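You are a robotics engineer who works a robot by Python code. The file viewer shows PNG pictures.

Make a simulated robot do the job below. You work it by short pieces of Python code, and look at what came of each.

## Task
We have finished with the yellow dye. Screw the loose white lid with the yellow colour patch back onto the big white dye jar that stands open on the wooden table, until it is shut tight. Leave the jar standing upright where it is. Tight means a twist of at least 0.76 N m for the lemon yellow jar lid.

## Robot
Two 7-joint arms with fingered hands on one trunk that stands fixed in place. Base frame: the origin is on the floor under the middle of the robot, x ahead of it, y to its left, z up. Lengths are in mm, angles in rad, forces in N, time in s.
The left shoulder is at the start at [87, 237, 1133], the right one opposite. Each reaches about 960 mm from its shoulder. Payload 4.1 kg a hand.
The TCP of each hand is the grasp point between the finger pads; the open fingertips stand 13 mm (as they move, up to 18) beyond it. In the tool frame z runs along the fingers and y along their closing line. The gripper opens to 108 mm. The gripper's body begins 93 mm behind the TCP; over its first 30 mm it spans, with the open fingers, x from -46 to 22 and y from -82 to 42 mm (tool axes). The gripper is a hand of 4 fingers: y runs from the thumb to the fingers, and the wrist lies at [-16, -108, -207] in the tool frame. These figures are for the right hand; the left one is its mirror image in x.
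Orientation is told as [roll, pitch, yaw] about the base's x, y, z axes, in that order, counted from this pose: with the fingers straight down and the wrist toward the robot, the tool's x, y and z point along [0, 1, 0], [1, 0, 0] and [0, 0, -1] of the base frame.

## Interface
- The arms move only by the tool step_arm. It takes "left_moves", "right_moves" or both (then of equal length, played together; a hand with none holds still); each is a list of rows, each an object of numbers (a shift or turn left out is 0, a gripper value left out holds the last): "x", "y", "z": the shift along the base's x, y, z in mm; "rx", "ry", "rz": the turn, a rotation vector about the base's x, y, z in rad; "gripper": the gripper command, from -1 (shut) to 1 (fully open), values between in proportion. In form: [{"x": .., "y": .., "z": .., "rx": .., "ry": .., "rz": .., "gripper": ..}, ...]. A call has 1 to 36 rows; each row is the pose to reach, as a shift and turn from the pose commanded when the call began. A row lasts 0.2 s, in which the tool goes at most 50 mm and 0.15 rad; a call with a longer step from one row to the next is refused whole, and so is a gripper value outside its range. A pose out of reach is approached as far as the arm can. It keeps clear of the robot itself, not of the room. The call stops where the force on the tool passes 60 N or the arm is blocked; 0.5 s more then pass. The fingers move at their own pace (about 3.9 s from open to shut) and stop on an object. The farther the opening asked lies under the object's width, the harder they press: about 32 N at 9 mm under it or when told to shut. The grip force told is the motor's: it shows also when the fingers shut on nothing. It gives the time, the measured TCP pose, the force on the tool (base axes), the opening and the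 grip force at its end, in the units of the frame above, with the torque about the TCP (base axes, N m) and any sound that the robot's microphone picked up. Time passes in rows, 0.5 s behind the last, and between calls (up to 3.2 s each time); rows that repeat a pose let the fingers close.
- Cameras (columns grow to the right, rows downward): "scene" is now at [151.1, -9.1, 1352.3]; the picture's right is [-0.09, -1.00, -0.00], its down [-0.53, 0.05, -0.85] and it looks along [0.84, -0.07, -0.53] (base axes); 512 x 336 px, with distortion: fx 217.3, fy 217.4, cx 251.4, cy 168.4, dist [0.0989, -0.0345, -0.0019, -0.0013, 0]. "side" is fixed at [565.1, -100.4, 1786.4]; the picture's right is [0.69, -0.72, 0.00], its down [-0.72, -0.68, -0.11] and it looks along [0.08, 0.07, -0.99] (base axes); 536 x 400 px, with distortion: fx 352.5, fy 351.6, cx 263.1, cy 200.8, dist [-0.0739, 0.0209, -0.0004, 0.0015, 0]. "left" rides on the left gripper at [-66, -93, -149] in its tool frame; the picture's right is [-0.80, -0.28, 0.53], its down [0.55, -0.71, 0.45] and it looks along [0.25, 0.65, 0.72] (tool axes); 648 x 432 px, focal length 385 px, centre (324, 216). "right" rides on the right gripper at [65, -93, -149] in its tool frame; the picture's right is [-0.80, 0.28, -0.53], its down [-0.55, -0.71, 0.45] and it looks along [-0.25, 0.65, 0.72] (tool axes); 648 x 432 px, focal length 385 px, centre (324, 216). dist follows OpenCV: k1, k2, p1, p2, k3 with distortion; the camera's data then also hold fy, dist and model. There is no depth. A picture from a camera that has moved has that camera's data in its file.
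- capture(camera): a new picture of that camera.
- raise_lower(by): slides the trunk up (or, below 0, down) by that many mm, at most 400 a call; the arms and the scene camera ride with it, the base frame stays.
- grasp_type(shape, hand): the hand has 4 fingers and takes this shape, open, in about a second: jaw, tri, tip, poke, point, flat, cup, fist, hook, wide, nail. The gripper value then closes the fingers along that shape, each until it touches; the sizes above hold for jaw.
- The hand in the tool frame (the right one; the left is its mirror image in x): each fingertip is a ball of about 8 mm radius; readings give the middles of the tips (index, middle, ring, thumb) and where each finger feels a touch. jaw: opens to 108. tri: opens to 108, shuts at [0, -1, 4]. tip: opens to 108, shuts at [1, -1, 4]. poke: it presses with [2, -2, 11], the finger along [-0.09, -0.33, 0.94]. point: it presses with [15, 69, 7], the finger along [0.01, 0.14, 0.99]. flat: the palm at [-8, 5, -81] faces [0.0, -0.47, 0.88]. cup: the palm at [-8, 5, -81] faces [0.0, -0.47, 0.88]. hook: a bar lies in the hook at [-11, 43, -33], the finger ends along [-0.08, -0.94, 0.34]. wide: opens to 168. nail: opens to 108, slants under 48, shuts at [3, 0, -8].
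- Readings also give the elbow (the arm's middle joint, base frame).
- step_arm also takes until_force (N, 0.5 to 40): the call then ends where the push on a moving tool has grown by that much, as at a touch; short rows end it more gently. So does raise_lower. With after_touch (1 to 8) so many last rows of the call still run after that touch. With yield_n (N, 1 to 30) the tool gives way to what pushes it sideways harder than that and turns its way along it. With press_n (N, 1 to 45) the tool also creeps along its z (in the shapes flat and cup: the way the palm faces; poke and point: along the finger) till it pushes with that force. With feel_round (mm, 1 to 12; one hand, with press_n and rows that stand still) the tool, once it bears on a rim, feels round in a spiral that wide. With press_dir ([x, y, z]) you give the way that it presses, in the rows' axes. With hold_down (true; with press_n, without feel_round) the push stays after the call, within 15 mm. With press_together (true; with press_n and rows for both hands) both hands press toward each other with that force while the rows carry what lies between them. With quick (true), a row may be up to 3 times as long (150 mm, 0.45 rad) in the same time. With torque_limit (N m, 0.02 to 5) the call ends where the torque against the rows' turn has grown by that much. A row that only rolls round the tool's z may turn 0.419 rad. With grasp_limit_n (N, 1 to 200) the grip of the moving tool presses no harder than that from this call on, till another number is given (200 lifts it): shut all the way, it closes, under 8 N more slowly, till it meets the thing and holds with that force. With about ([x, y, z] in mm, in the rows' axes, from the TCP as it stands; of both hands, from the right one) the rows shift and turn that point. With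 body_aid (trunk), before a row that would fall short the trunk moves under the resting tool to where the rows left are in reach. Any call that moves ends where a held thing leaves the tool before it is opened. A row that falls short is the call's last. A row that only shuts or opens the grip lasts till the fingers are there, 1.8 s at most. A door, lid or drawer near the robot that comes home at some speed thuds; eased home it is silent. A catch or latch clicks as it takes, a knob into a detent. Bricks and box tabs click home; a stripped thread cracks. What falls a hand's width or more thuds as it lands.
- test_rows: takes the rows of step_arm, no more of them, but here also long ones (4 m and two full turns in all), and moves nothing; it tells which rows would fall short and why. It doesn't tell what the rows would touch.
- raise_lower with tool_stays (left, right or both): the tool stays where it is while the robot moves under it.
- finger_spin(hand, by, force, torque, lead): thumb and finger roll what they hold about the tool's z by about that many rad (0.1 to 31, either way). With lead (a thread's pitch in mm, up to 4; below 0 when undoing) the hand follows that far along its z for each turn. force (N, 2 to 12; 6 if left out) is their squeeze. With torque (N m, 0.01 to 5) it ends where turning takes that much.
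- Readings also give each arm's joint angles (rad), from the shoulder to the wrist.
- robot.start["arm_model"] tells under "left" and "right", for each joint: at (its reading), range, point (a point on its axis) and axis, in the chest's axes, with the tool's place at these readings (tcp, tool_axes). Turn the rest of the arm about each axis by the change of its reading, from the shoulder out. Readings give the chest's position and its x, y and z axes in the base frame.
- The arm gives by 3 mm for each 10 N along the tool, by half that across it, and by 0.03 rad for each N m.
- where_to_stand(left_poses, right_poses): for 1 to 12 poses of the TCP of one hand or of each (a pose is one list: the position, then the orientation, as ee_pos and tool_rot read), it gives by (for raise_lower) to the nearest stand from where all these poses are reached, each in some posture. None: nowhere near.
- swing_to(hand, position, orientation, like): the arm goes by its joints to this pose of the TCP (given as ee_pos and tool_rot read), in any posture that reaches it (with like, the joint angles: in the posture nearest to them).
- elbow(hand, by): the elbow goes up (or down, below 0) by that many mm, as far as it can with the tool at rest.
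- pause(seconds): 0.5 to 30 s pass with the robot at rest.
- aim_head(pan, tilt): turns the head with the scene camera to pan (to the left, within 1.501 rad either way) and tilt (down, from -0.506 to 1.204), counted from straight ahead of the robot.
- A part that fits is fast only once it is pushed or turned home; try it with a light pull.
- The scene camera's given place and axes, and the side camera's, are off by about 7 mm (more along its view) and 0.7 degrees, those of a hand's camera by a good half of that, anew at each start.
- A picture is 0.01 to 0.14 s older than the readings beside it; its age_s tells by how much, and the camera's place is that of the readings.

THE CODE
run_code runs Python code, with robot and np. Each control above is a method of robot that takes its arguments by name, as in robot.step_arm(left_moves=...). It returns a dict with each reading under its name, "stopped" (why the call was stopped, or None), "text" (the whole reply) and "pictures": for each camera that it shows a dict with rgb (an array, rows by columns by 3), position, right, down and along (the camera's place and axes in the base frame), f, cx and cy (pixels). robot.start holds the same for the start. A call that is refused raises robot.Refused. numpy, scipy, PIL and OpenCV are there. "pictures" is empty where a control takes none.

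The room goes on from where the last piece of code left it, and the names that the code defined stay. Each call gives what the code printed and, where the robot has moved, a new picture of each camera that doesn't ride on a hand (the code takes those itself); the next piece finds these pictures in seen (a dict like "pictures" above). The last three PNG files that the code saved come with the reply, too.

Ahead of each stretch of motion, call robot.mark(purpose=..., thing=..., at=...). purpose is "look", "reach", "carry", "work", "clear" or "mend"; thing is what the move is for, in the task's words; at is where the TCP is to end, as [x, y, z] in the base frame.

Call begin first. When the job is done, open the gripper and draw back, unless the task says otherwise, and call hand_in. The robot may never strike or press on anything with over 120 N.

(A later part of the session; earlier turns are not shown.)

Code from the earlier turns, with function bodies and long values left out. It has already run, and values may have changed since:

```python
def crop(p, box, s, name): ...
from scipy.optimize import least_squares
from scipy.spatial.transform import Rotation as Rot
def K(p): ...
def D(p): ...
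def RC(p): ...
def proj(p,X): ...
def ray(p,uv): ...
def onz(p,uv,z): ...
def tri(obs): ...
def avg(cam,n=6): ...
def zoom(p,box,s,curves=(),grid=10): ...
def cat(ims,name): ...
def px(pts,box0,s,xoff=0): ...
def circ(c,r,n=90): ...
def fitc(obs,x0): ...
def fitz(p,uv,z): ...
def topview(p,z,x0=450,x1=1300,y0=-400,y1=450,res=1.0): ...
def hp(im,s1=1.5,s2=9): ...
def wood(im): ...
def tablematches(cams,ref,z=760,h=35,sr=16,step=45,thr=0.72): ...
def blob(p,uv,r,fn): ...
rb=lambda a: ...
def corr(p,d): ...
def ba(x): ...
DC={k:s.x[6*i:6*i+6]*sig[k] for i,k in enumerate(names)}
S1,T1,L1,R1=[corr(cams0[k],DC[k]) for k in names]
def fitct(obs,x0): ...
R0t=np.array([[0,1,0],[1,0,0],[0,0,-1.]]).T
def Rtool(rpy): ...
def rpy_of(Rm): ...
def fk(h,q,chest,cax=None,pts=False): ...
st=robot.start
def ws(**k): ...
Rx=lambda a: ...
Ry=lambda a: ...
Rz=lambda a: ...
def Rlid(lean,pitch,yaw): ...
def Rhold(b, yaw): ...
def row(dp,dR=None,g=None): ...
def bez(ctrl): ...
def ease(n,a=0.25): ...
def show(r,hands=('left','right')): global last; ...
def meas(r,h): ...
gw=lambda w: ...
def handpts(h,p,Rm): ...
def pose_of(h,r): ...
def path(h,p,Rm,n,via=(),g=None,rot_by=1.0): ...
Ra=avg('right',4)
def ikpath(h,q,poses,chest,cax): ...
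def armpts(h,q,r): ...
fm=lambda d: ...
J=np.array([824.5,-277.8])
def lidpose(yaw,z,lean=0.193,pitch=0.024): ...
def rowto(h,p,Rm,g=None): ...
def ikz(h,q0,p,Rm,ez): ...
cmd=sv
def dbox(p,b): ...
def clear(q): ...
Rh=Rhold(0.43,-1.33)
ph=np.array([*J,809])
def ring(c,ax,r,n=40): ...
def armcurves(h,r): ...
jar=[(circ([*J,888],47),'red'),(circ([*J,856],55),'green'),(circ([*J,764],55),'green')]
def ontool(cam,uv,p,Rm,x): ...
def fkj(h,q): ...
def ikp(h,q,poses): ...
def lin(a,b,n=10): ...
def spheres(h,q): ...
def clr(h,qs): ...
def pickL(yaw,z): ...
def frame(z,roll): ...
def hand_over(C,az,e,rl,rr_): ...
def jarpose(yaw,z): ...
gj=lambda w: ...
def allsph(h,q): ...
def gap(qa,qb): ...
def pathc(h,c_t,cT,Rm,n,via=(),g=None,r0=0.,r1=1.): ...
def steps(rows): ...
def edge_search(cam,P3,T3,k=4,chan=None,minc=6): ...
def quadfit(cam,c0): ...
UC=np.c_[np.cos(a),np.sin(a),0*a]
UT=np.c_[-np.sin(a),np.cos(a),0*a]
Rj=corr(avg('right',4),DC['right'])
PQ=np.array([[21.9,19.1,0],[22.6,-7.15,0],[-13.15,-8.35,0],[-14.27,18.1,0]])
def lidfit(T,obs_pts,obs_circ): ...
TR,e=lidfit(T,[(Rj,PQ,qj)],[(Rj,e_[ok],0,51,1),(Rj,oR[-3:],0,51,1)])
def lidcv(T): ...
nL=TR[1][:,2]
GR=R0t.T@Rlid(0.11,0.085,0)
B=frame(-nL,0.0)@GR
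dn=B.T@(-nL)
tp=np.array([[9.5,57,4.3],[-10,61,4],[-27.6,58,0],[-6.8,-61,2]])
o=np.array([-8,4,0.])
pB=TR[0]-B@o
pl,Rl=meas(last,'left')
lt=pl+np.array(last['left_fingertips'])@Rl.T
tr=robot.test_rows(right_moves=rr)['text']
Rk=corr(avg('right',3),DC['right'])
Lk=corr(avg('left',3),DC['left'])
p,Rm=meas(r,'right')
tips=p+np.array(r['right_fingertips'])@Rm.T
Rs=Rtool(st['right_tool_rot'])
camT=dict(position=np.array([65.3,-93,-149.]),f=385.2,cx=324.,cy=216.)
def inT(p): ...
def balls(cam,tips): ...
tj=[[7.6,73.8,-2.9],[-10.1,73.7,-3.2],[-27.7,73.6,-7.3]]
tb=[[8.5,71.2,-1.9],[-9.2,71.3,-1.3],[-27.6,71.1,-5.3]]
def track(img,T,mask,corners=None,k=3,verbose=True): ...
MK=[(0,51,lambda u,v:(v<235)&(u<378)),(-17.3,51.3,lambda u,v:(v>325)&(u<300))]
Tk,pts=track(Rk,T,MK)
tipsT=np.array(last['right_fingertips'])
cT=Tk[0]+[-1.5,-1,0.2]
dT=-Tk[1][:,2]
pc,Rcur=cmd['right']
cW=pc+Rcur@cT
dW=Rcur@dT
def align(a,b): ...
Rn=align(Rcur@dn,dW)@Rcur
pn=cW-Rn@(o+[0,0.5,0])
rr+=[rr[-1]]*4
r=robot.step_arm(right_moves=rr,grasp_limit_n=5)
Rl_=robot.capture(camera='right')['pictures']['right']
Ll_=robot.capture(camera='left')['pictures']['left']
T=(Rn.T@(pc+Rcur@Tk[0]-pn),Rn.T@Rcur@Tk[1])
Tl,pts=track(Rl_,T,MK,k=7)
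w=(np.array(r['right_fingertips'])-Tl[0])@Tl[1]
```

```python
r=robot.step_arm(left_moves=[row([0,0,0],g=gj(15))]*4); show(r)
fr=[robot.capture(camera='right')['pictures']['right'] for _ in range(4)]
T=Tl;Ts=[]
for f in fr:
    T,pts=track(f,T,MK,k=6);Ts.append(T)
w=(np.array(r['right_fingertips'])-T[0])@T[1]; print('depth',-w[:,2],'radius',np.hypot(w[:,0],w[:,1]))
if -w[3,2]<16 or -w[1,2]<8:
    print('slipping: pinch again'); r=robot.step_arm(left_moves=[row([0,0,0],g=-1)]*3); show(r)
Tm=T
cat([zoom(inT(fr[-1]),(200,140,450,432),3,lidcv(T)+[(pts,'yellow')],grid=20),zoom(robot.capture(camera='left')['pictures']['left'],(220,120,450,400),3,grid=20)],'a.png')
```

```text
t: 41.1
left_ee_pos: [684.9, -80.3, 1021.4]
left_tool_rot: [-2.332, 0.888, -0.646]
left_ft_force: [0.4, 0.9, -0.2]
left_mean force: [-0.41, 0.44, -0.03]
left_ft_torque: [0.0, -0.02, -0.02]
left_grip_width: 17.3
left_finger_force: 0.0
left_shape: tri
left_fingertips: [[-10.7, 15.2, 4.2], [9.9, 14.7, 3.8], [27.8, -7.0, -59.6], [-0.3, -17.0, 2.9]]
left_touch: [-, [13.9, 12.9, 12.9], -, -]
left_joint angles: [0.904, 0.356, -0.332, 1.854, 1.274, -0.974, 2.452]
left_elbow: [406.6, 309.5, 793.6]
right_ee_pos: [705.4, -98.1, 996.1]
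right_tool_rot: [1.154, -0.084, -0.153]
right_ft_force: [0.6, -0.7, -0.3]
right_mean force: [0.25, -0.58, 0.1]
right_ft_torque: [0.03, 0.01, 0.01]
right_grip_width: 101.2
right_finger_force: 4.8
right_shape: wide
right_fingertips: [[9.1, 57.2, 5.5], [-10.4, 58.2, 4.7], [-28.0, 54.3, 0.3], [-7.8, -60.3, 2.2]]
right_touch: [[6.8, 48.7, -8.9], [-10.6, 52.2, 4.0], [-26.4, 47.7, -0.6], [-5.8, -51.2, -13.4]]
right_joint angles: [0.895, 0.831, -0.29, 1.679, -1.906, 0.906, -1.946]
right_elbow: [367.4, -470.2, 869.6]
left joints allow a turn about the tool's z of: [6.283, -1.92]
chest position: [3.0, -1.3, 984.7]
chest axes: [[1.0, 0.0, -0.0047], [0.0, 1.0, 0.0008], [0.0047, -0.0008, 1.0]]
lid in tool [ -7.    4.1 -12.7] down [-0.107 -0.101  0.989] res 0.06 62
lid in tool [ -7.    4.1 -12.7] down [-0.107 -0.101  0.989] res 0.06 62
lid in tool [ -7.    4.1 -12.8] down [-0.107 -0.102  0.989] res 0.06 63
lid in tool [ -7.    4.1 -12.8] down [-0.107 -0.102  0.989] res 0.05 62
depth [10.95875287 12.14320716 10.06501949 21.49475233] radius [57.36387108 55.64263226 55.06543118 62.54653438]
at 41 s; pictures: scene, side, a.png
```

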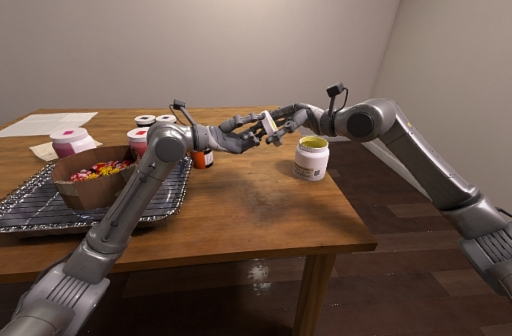

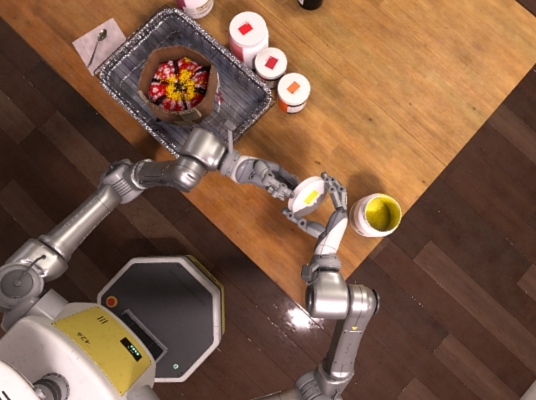

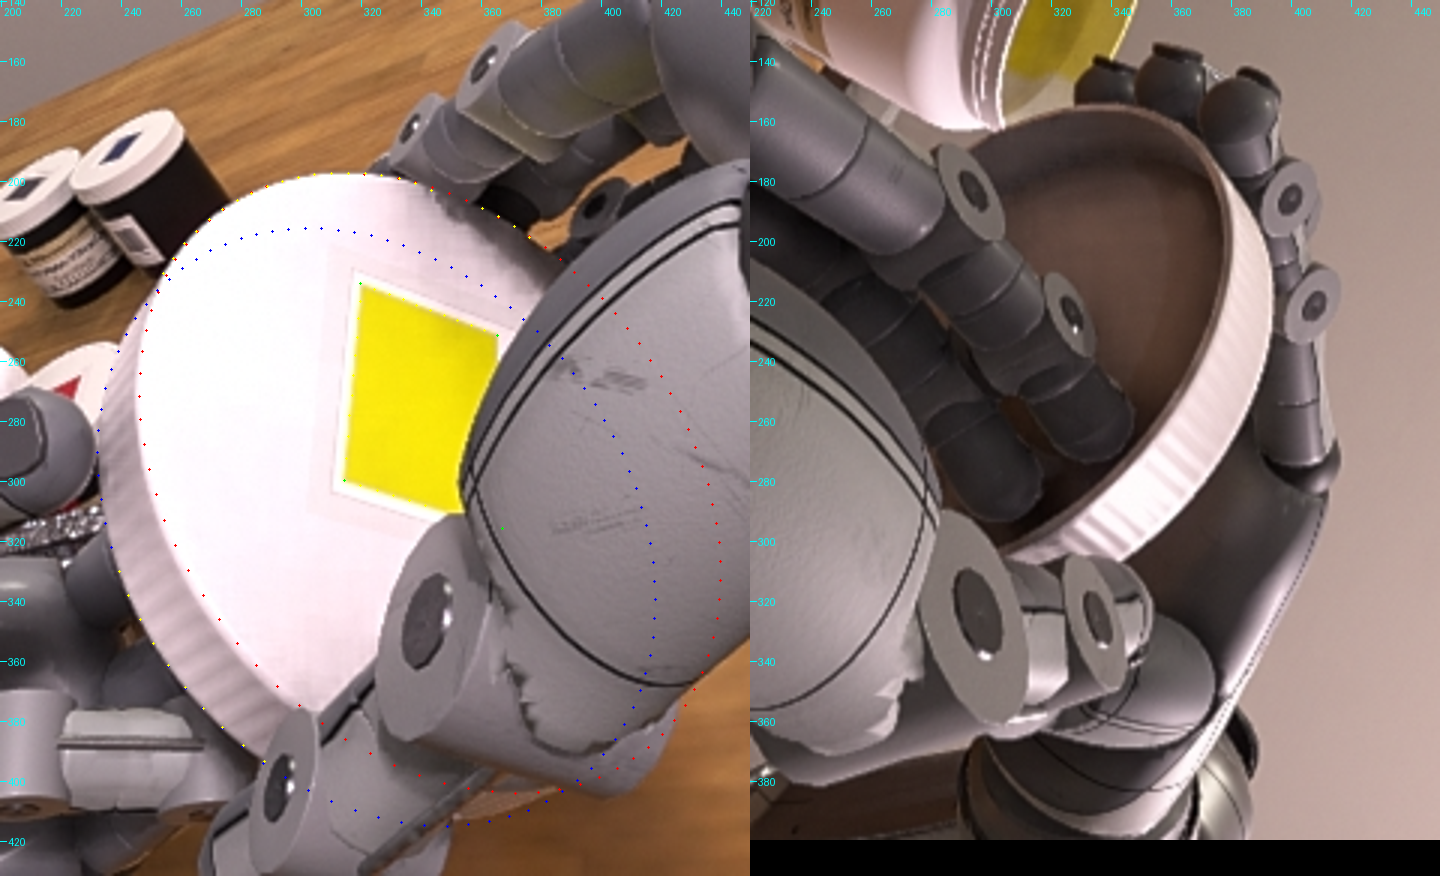

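```python
nW=cmd['right'][1]@Tm[1][:,2]
def overjar(T,yaw,ztop,xy=None):
    xy=J if xy is None else xy
    Rm=Rz(yaw)@align(R0t@T[1][:,2],np.array([0,0,1.]))@R0t; return np.array([*xy,ztop])-Rm@T[0],Rm
robot.mark(purpose='carry',thing='white lid with the yellow colour patch',at=[float(a) for a in overjar(Tm,0.05,897)[0]])
r=robot.step_arm(right_moves=[row(nW*3),row(nW*7)]); show(r); cmd['right'][0]=cmd['right'][0]+nW*7
fr=[robot.capture(camera='right')['pictures']['right'] for _ in range(4)]
T=Tm
for f in fr: T,pts=track(f,T,MK,k=6)
w=(np.array(r['right_fingertips'])-T[0])@T[1]; print('depth',-w[:,2],'radius',np.hypot(w[:,0],w[:,1])); Tn=T
```

```text
t: 42.0
left_ee_pos: [684.8, -80.5, 1021.5]
left_tool_rot: [-2.332, 0.888, -0.646]
left_ft_force: [-0.5, -0.4, -0.7]
left_ft_torque: [0.02, -0.01, -0.02]
left_grip_width: 16.6
left_finger_force: 0.0
left_shape: tri
left_fingertips: [[-10.7, 15.2, 4.2], [9.1, 15.6, 4.2], [27.8, -7.0, -59.6], [-0.3, -17.0, 2.9]]
left_joint angles: [0.904, 0.356, -0.332, 1.854, 1.274, -0.974, 2.452]
left_elbow: [406.6, 309.5, 793.6]
right_ee_pos: [706.2, -106.0, 997.8]
right_tool_rot: [1.152, -0.086, -0.156]
right_ft_force: [0.5, -0.6, 0.5]
right_ft_torque: [0.01, 0.02, 0.04]
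right_grip_width: 105.1
right_finger_force: 5.0
right_shape: wide
right_fingertips: [[8.1, 59.0, 3.3], [-9.6, 58.8, 4.4], [-27.4, 54.3, 0.2], [-7.1, -60.9, 2.3]]
right_touch: [[7.4, 51.3, -7.0], [-11.5, 53.1, 3.7], [-25.6, 50.4, -0.1], [-5.3, -48.0, -15.8]]
right_joint angles: [0.894, 0.841, -0.283, 1.676, -1.89, 0.908, -1.958]
right_elbow: [365.2, -475.2, 873.1]
right joints allow a turn about the tool's z of: [6.283, -0.524]
chest position: [3.0, -1.3, 984.7]
chest axes: [[1.0, 0.0, -0.0047], [0.0, 1.0, 0.0008], [0.0047, -0.0008, 1.0]]
lid in tool [ -6.9   4.7 -11.4] down [-0.107 -0.086  0.991] res 0.07 63
lid in tool [ -6.9   4.7 -11.4] down [-0.107 -0.086  0.991] res 0.07 63
lid in tool [ -6.9   4.7 -11.4] down [-0.107 -0.086  0.991] res 0.07 63
lid in tool [ -6.9   4.7 -11.4] down [-0.106 -0.086  0.991] res 0.07 63
depth [ 8.29505223 11.28280481  9.40066792 19.22921932] radius [57.61938456 55.29225369 54.12021918 64.18830752]
at 42 s; pictures: scene, side
```

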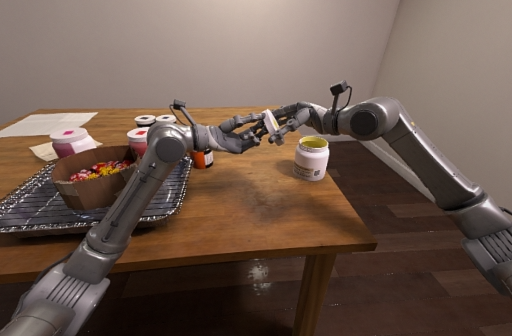

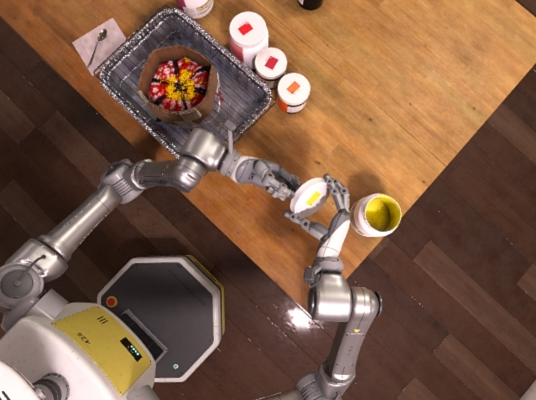

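```python
r=robot.pause(seconds=1.0); show(r,['right'])
T,pts=track(robot.capture(camera='right')['pictures']['right'],Tn,MK,k=6)
w=(np.array(r['right_fingertips'])-T[0])@T[1]; print('depth',-w[:,2],'radius',np.hypot(w[:,0],w[:,1])); To=T; print(r.get('left_touch'))
```

```text
t: 43.0
right_ee_pos: [706.0, -105.8, 997.8]
right_tool_rot: [1.153, -0.083, -0.154]
right_ft_force: [-0.1, -0.7, -0.6]
right_mean force: [0.04, 0.07, -0.5]
right_ft_torque: [0.03, -0.01, 0.01]
right_grip_width: 104.4
right_finger_force: 4.8
right_shape: wide
right_fingertips: [[8.1, 59.0, 3.3], [-10.3, 60.4, 3.5], [-26.7, 56.2, 0.0], [-7.1, -60.9, 2.3]]
right_touch: [[6.7, 50.2, -6.6], [-11.3, 54.7, 2.5], [-26.2, 50.3, 0.3], [-4.0, -47.9, -15.8]]
right_joint angles: [0.894, 0.84, -0.283, 1.676, -1.89, 0.908, -1.957]
right_elbow: [364.3, -471.8, 872.9]
chest position: [3.0, -1.3, 984.7]
chest axes: [[1.0, 0.0, -0.0047], [0.0, 1.0, 0.0008], [0.0047, -0.0008, 1.0]]
lid in tool [ -7.    5.5 -12. ] down [-0.085 -0.076  0.994] res 0.06 64
depth [ 9.84896395 11.50251614  9.73350209 19.20394043] radius [56.83138623 56.00116215 54.8787176  65.10764204]
None
at 43 s; pictures: scene, side
```

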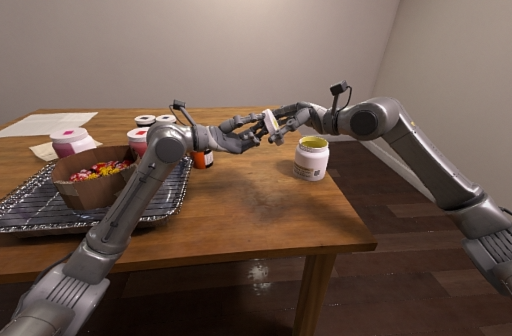

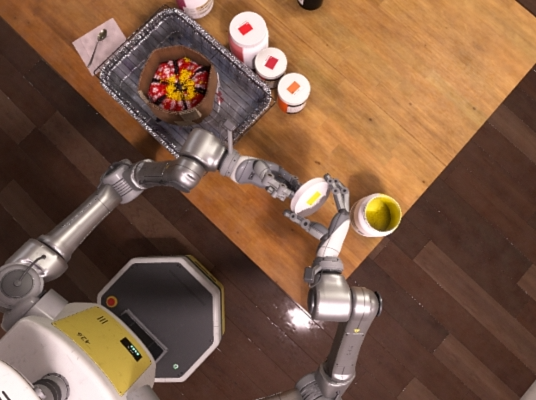

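```python
cW=cmd['right'][0]+cmd['right'][1]@To[0]
pJ,RJ=overjar(To,0.05,935); n=14
rr=pathc('right',To[0],np.array([*J,935]),RJ,n,via=[cW+90*nW,[J[0]-10,J[1]+10,1000]],r0=0.04,r1=0.95)
pL2=np.array([772,-160,890.]); RL2=Rhold(0.47,-1.3)
ll=[row([0,0,0],np.eye(3))]*3+path('left',pL2,RL2,14,via=[[715,-95,960]],g=1); rr+=[rr[-1]]*(len(ll)-n)
qa,e1,m1=ikp('left',last['left_joint angles'],[pose_of('left',a) for a in ll]); qb,e2,m2=ikp('right',last['right_joint angles'],[pose_of('right',a) for a in rr])
qf,e3,m3=ikp('left',qa[-1],lin((pL2,RL2),(ph,Rh),5))
gp=gap(qa,qb); tr=robot.test_rows(right_moves=rr+[rr[-1]],left_moves=ll+[rowto('left',ph,Rh)])['text']
gl=[int(np.linalg.norm((lambda p,Rm:ring(p+Rm@(To[0]+[0,0,17]),Rm@To[1][:,2],52))(*pose_of('right',a))-pose_of('left',b)[0],axis=1).min()) for a,b in zip(rr,ll)]
print(steps(rr),steps(ll),e1,m1,e2,m2,e3,m3,[clr('left',[q]) for q in qa],[clear(q) for q in qf],clr('right',qb),gp,gl,tr,sep='\n')
```

```text
(np.float64(22.5), np.float64(0.105))
(np.float64(17.0), np.float64(0.132))
0.0018342404515150602
0.5447525763326864
0.001213030996986508
0.15440148061624814
0.0002582220147104022
0.3342403300833133
[25, 25, 25, 25, 24, 24, 24, 24, 24, 24, 24, 24, 24, 24, 22, 21, 20]
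[{'table': 22, 'tray': 17, 'collar': 110, 'jar': 75}, {'table': 22, 'tray': 18, 'collar': 116, 'jar': 57}, {'table': 25, 'tray': 28, 'collar': 127, 'jar': 33}, {'table': 24, 'tray': 46, 'collar': 143, 'jar': 14}, {'table': 21, 'tray': 70, 'collar': 167, 'jar': 15}]
113
[14, 22, 36, 48, 63, 80, 96, 109, 119, 126, 128, 125, 115, 103, 96, 92, 90]
[8, 18, 32, 49, 65, 79, 91, 99, 106, 111, 113, 111, 103, 93, 86, 82, 81]
every row is in reach
left fingertips at the last pose, as now bent (base frame): [[841.0, -282.0, 816.0], [840.0, -274.0, 799.0], [802.0, -215.0, 809.0], [808.0, -284.0, 808.0]]
right fingertips at the last pose, as now bent (base frame): [[877.0, -260.0, 924.0], [880.0, -278.0, 923.0], [877.0, -295.0, 925.0], [759.0, -280.0, 916.0]]
at 43 s; pictures: scene, side
```

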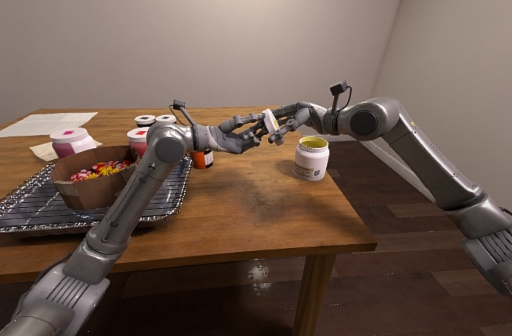

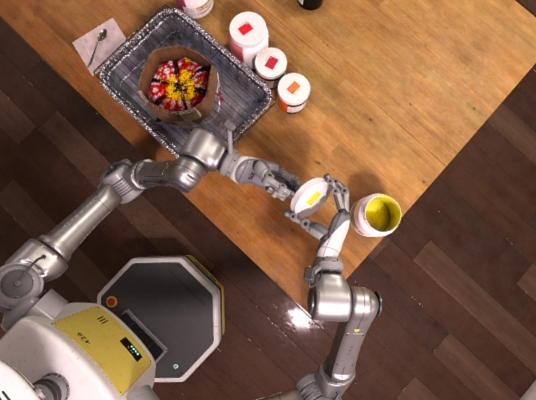

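```python
r=robot.step_arm(right_moves=rr,left_moves=ll); show(r)
cmd['right']=[pJ,RJ];cmd['left']=[pL2,RL2]; print(pJ,rpy_of(RJ),clear(r['left_joint angles']))
Rp=avg('right',3); Lp=corr(avg('left',3),DC['left'])
Tp,pts=track(Rp,To,MK,k=6)
w=(np.array(r['right_fingertips'])-Tp[0])@Tp[1]; print('depth',-w[:,2],'radius',np.hypot(w[:,0],w[:,1]))
p,Rm=meas(r,'right'); TW=(p+Rm@Tp[0],Rm@Tp[1]); print(TW[0],TW[1][:,2])
zoom(inT(Rp),(160,140,500,432),3,lidcv(Tp)+[((c-p)@Rm,col) for c,col in jar],grid=20).save('a.png')
zoom(Lp,(0,0,648,432),2,jar+lidcv(TW),grid=50).save('b.png')
Sp=corr(avg('scene',3),DC['scene']); zoom(Sp,(280,100,350,190),9,jar+lidcv(TW)).save('c.png')
```

```text
t: 46.6
left_ee_pos: [772.1, -160.6, 890.4]
left_tool_rot: [-1.103, 0.0, 0.27]
left_ft_force: [-0.4, -0.6, 0.0]
left_ft_torque: [0.0, 0.05, -0.01]
left_grip_width: 105.8
left_finger_force: 0.0
left_shape: tri
left_fingertips: [[-9.5, 61.0, 3.8], [9.0, 62.4, 4.9], [27.8, -7.0, -59.6], [6.9, -61.4, 2.1]]
left_joint angles: [1.086, 0.283, -0.841, 1.545, 0.316, -0.934, 2.025]
left_elbow: [436.6, 250.5, 833.1]
right_ee_pos: [819.0, -270.5, 924.6]
right_tool_rot: [0.084, -0.074, 0.046]
right_ft_force: [-0.5, 0.7, 0.9]
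right_ft_torque: [-0.01, 0.05, 0.02]
right_grip_width: 100.7
right_finger_force: 5.1
right_shape: wide
right_fingertips: [[7.7, 57.2, 4.1], [-10.0, 59.3, 3.7], [-27.0, 54.5, 0.3], [-7.0, -60.2, 2.2]]
right_touch: [[7.0, 50.0, -7.6], [-11.1, 53.3, 3.4], [-25.6, 49.7, 0.6], [-6.4, -51.4, -10.6]]
right_joint angles: [1.314, 0.902, -0.663, 1.066, -2.009, 1.281, -2.829]
right_elbow: [414.2, -443.1, 1004.4]
left joints allow a turn about the tool's z of: [2.094, -2.094]
right joints allow a turn about the tool's z of: [1.571, 0.0]
chest position: [4.5, -2.0, 984.9]
chest axes: [[1.0, 0.0, -0.0053], [0.0, 1.0, 0.0014], [0.0053, -0.0014, 1.0]]
[ 819.54090265 -270.05043165  923.28479621] [ 0.08516271 -0.07562913  0.04677613] {'table': 22, 'tray': 19, 'collar': 101, 'jar': 98}
lid in tool [ -7.5   5.  -12.1] down [-0.114 -0.081  0.99 ] res 0.11 62
depth [10.12188955 11.56602177 10.51630498 19.37613777] radius [55.82065972 55.42822599 53.63471389 63.86908629]
[ 823.51404037 -278.74667906  936.37996444] [0.00536895 0.03033006 0.99952552]
at 47 s; pictures: scene, side, a.png, b.png, c.png
```

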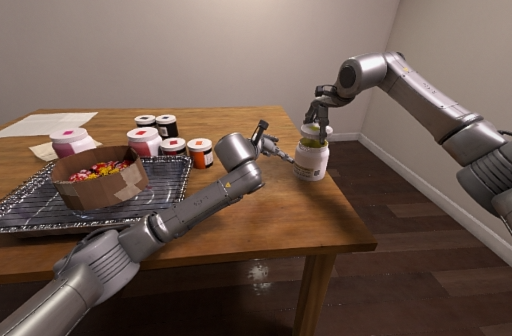

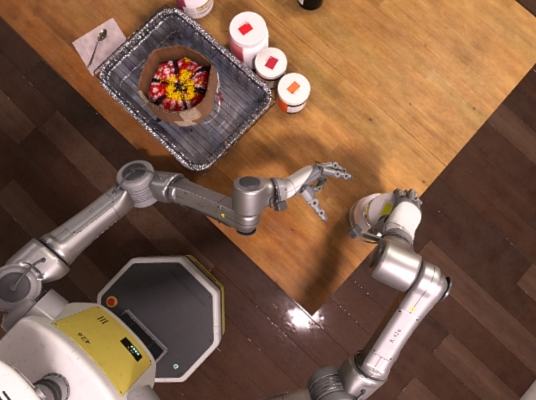

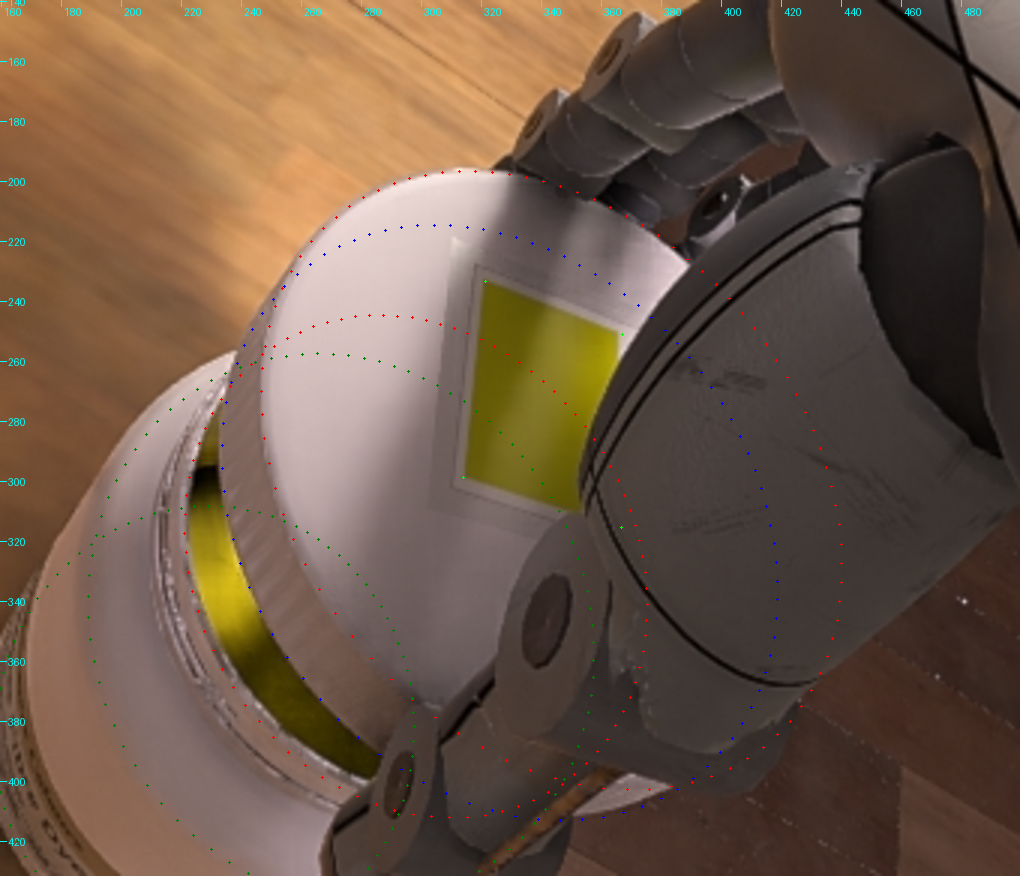

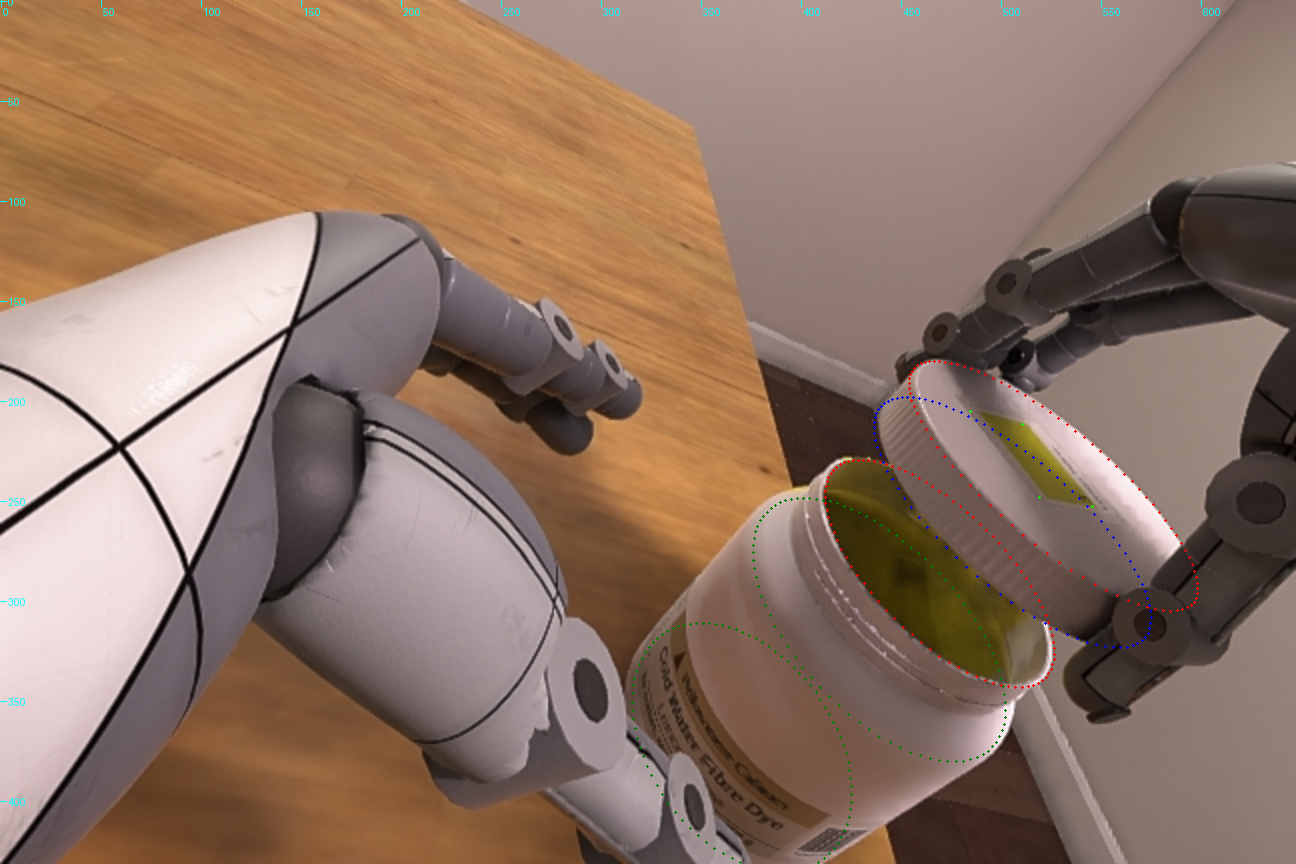

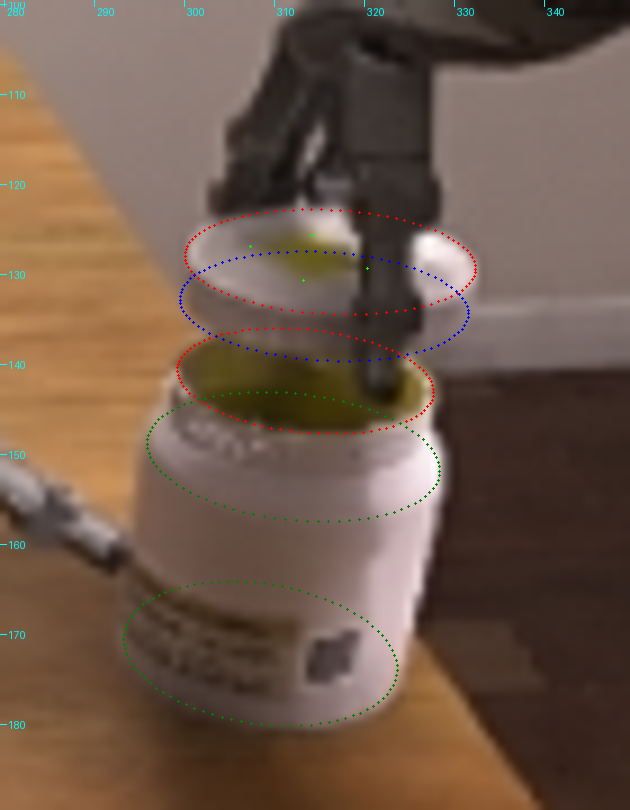

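```python
cat([zoom(Lp,(390,165,610,370),5,grid=10)],'a.png')
zoom(inT(Rp),(190,245,310,425),5,grid=10).save('b.png')
```

```text
at 47 s; pictures: a.png, b.png
```

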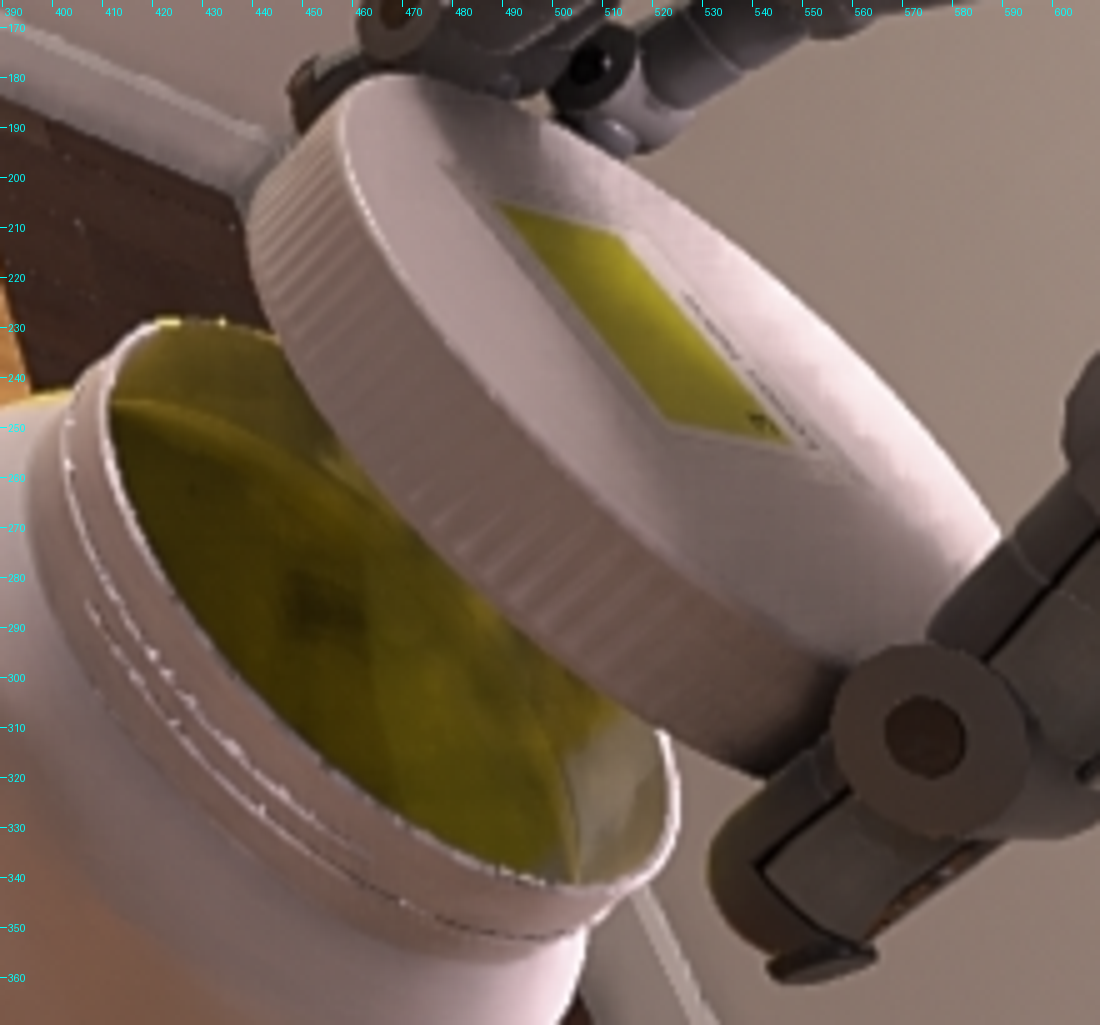

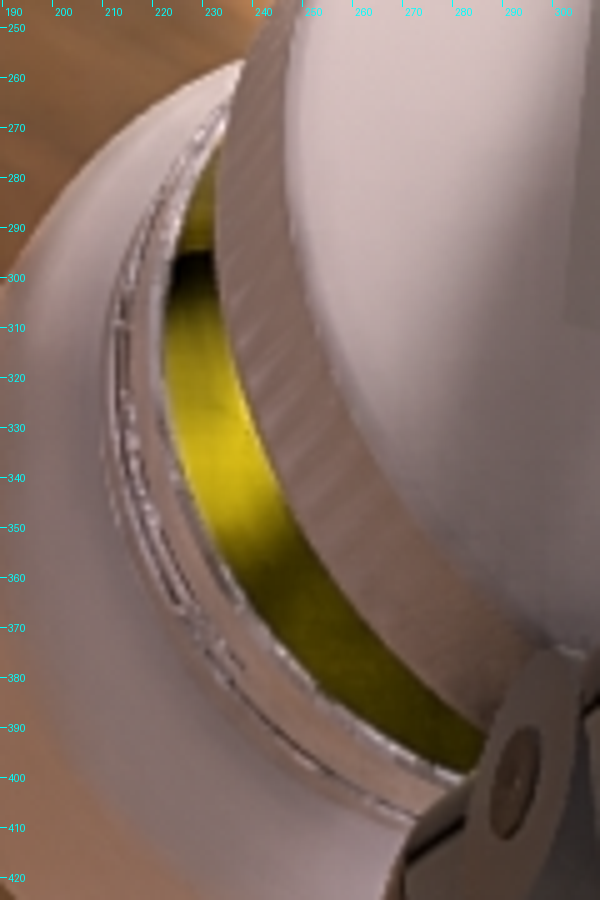

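```python
jl=px([(270,337),(210,322),(160,326),(120,360),(105,410),(116,480),(148,555),(200,635),(265,712),(335,775),(420,836),(500,872),(570,887),(635,880),(668,845),(675,795),(665,740)],(390,165),5)
jr=px([(205,165),(180,220),(163,290),(160,360),(168,440),(195,520),(235,597),(285,660),(350,715),(410,752),(460,778)],(190,245),5)
p,Rm=meas(last,'right')
def inW(img,p,Rm):
    q=inT(img); q['position']=p+Rm@q['position']
    for k in('right','down','along'): q[k]=Rm@q[k]
    return q
RpW=inW(Rp,p,Rm)
for z in(885,887,889): print(z,'L',fitz(Lp,jl,z),'R',fitz(RpW,jr,z))
lt_=px([(400,75),(350,100),(343,140),(370,220),(450,342),(540,442),(660,555),(780,637),(650,180),(760,270),(880,380),(990,520)],(390,165),5)
lb_=px([(248,240),(272,325),(335,435),(420,540),(530,640),(640,716),(750,772)],(390,165),5)
ql=px([(495,201),(620,233),(797,444),(668,419)],(390,165),5)
TLw,e=lidfit(TW,[(Lp,PQ,ql)],[(Lp,lt_,0,51,1),(Lp,lb_,-17.3,51.3,1)]); print('lid by left',TLw[0],TLw[1][:,2],e); print('lid by right',TW[0],TW[1][:,2])
```

```text
885 L (array([ 828.1, -280.1,   47.9]), np.float64(0.29)) R (array([ 825.4, -275.5,   44.5]), np.float64(0.12))
887 L (array([ 825.5, -277.2,   47.2]), np.float64(0.29)) R (array([ 824.2, -274.9,   44. ]), np.float64(0.12))
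889 L (array([ 822.9, -274.2,   46.5]), np.float64(0.28)) R (array([ 823. , -274.4,   43.5]), np.float64(0.11))
lid by left [ 822.53563336 -279.48835685  937.11981026] [-0.01593594  0.00475097  0.99986173] 0.9194927198042346
lid by right [ 823.51404037 -278.74667906  936.37996444] [0.00536895 0.03033006 0.99952552]
at 47 s; pictures: none, as the robot has not moved
```

```python
a=np.linspace(0,2*np.pi,720,endpoint=False); UF=np.c_[np.cos(a),np.sin(a),0*a]
def cdist(cam,uv,P3):
    q=proj(cam,P3); i=np.linalg.norm(uv[:,None]-q[None],axis=2).argmin(1); t=q[(i+1)%len(q)]-q[i-1]; t/=np.linalg.norm(t,axis=1)[:,None]; d=uv-q[i]; return d[:,0]*t[:,1]-d[:,1]*t[:,0]
def fL(x):
    t=TW[0]+x[:3];Rq=Rot.from_rotvec(x[3:6]/100).as_matrix()@TW[1]
    return np.r_[(proj(Lp,t+PQ@Rq.T)-ql).ravel(),cdist(Lp,lt_,t+(50.8*UF+[0,0,-x[6]])@Rq.T),cdist(Lp,lb_,t+(51.3*UF+[0,0,-x[7]])@Rq.T)]
s=least_squares(fL,[0,0,0,0,0,0,.7,17.3]); print('lid L',TW[0]+s.x[:3],(Rot.from_rotvec(s.x[3:6]/100).as_matrix()@TW[1])[:,2],s.x[6:],np.std(s.fun))
for rad in(45.5,46.2,47):
    print(rad,[ (np.round(s_.x,1),round(np.std(s_.fun),2)) for s_ in [least_squares(lambda x:cdist(c,uv,x+rad*UF),[*J,888]) for c,uv in((Lp,jl),(RpW,jr))]])
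s2=least_squares(lambda x:np.r_[cdist(Lp,jl,x[:3]+x[3]*UF),cdist(RpW,jr,x[:3]+x[3]*UF)],[*J,888,46]); print(s2.x,np.std(s2.fun))
for H_ in(17.3,18,19):
    T_,_=track(Rp,Tp,[(-0.4,51,MK[0][2]),(-H_,51.3,lambda u,v:(v>285)&(u<283))],k=3); print(H_,p+Rm@T_[0],Rm@T_[1][:,2])
```

```text
lid L [ 823.36860455 -280.30175851  937.36881582] [-0.01471588  0.01119358  0.99982906] [ 0.88821069 17.9182629 ] 0.4113746403541616
45.5 [(array([ 819.6, -270.6,  891.5]), np.float64(0.33)), (array([ 828. , -276.7,  880.7]), np.float64(0.25))]
46.2 [(array([ 822.1, -273.5,  889.6]), np.float64(0.33)), (array([ 829.8, -277.5,  877.8]), np.float64(0.25))]
47 [(array([ 825. , -276.7,  887.3]), np.float64(0.33)), (array([ 831.8, -278.5,  874.5]), np.float64(0.25))]
[ 826.79449399 -277.89562431  886.37123058   47.22383585] 0.9263472922346941
lid in tool [ -7.4   4.9 -12.1] down [-0.107 -0.078  0.991] res 0.09 66
17.3 [ 823.44954166 -278.67120856  936.41701563] [0.00251194 0.02395173 0.99970996]
lid in tool [ -7.7   5.5 -11.3] down [-0.101 -0.074  0.992] res 0.07 66
18 [ 824.12961235 -278.8523425   935.58665514] [-7.04471552e-04  1.77574749e-02  9.99842075e-01]
lid in tool [ -8.1   6.4 -10. ] down [-0.094 -0.067  0.993] res 0.08 67
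19 [ 825.12196897 -279.13069124  934.37247537] [-0.0078564   0.01032034  0.99991588]
at 47 s; pictures: none, as the robot has not moved
```

```python
cmd['right']=meas(last,'right'); p,Rm=cmd['right']
cW=np.array([823.7,-279.4,936.4]); cT=Rm.T@(cW-p); J=np.array([825.6,-277.3])
dR=align(np.array([-0.005,0.016,1])/np.linalg.norm([-0.005,0.016,1]),np.array([0,0,1.]))
rr=[]
for i,z in enumerate((931,922,913,908,905,902.5,900,898,896,894.5,893,891.5,890,888.5)):
    s_=min(1,(i+1)/2); dRi=Rot.from_rotvec(Rot.from_matrix(dR).as_rotvec()*s_).as_matrix(); c=np.array([*(cW[:2]+(J-cW[:2])*s_),z]); rr.append(row(c-dRi@Rm@cT-p,dRi))
tr=robot.test_rows(right_moves=rr)['text']; print(tr); assert tr.startswith('every row')
r=robot.step_arm(right_moves=rr,until_force=2.5); show(r,['right']); cmd['right']=meas(r,'right')
Rq=avg('right',3); Lq=corr(avg('left',3),DC['left'])
MK=[(-0.4,51,MK[0][2]),(-18,51.3,lambda u,v:(v>285)&(u<283))]
Tq,pts=track(Rq,Tp,MK,k=6)
p,Rm=meas(r,'right'); TW=(p+Rm@Tq[0],Rm@Tq[1]); print(TW[0],TW[1][:,2])
jar=[(circ([*J,887],47),'red'),(circ([*J,856],55),'green'),(circ([*J,764],55),'green')]
zoom(inT(Rq),(160,140,500,432),3,lidcv(Tq),grid=20).save('a.png')
zoom(Lq,(300,165,610,432),4,lidcv(TW),grid=50).save('b.png')
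Sq=corr(avg('scene',3),DC['scene']); zoom(Sq,(280,100,350,190),9).save('c.png')
```

```text
every row is in reach
right fingertips at the last pose, as now bent (base frame): [[878.0, -258.0, 877.0], [881.0, -275.0, 875.0], [877.0, -293.0, 877.0], [762.0, -278.0, 869.0]]
t: 50.0
right_ee_pos: [821.6, -268.0, 881.0]
right_tool_rot: [0.104, -0.074, 0.044]
right_ft_force: [0.8, -1.0, 1.3]
right_ft_torque: [0.03, 0.08, 0.01]
right_grip_width: 105.5
right_finger_force: 5.4
right_shape: wide
right_fingertips: [[8.2, 58.2, 4.2], [-10.2, 59.7, 3.4], [-27.7, 55.9, 0.0], [-6.8, -60.9, 1.8]]
right_touch: [[7.0, 51.0, -6.1], [-11.0, 54.0, 3.0], [-25.2, 49.6, -0.4], [-3.8, -47.9, -15.6]]
right_joint angles: [1.234, 0.885, -0.644, 1.087, -2.03, 1.229, -2.819]
right_elbow: [407.4, -447.0, 978.1]
right joints allow a turn about the tool's z of: [1.571, 0.0]
chest position: [4.7, -1.3, 987.3]
chest axes: [[1.0, 0.0, -0.0052], [0.0, 1.0, 0.0014], [0.0052, -0.0014, 1.0]]
stopped in row 13 (right hand): the force on the tool changed by as much as was asked; the commanded pose now lies on the row's line, as far along as the tool got
lid in tool [-7.9  6.8 -9.7] down [-0.115 -0.068  0.991] res 0.08 68
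[ 828.15239436 -276.63058312  890.31031708] [-0.00620176  0.01087389  0.99992165]
at 50 s; pictures: scene, side, a.png, b.png, c.png
```

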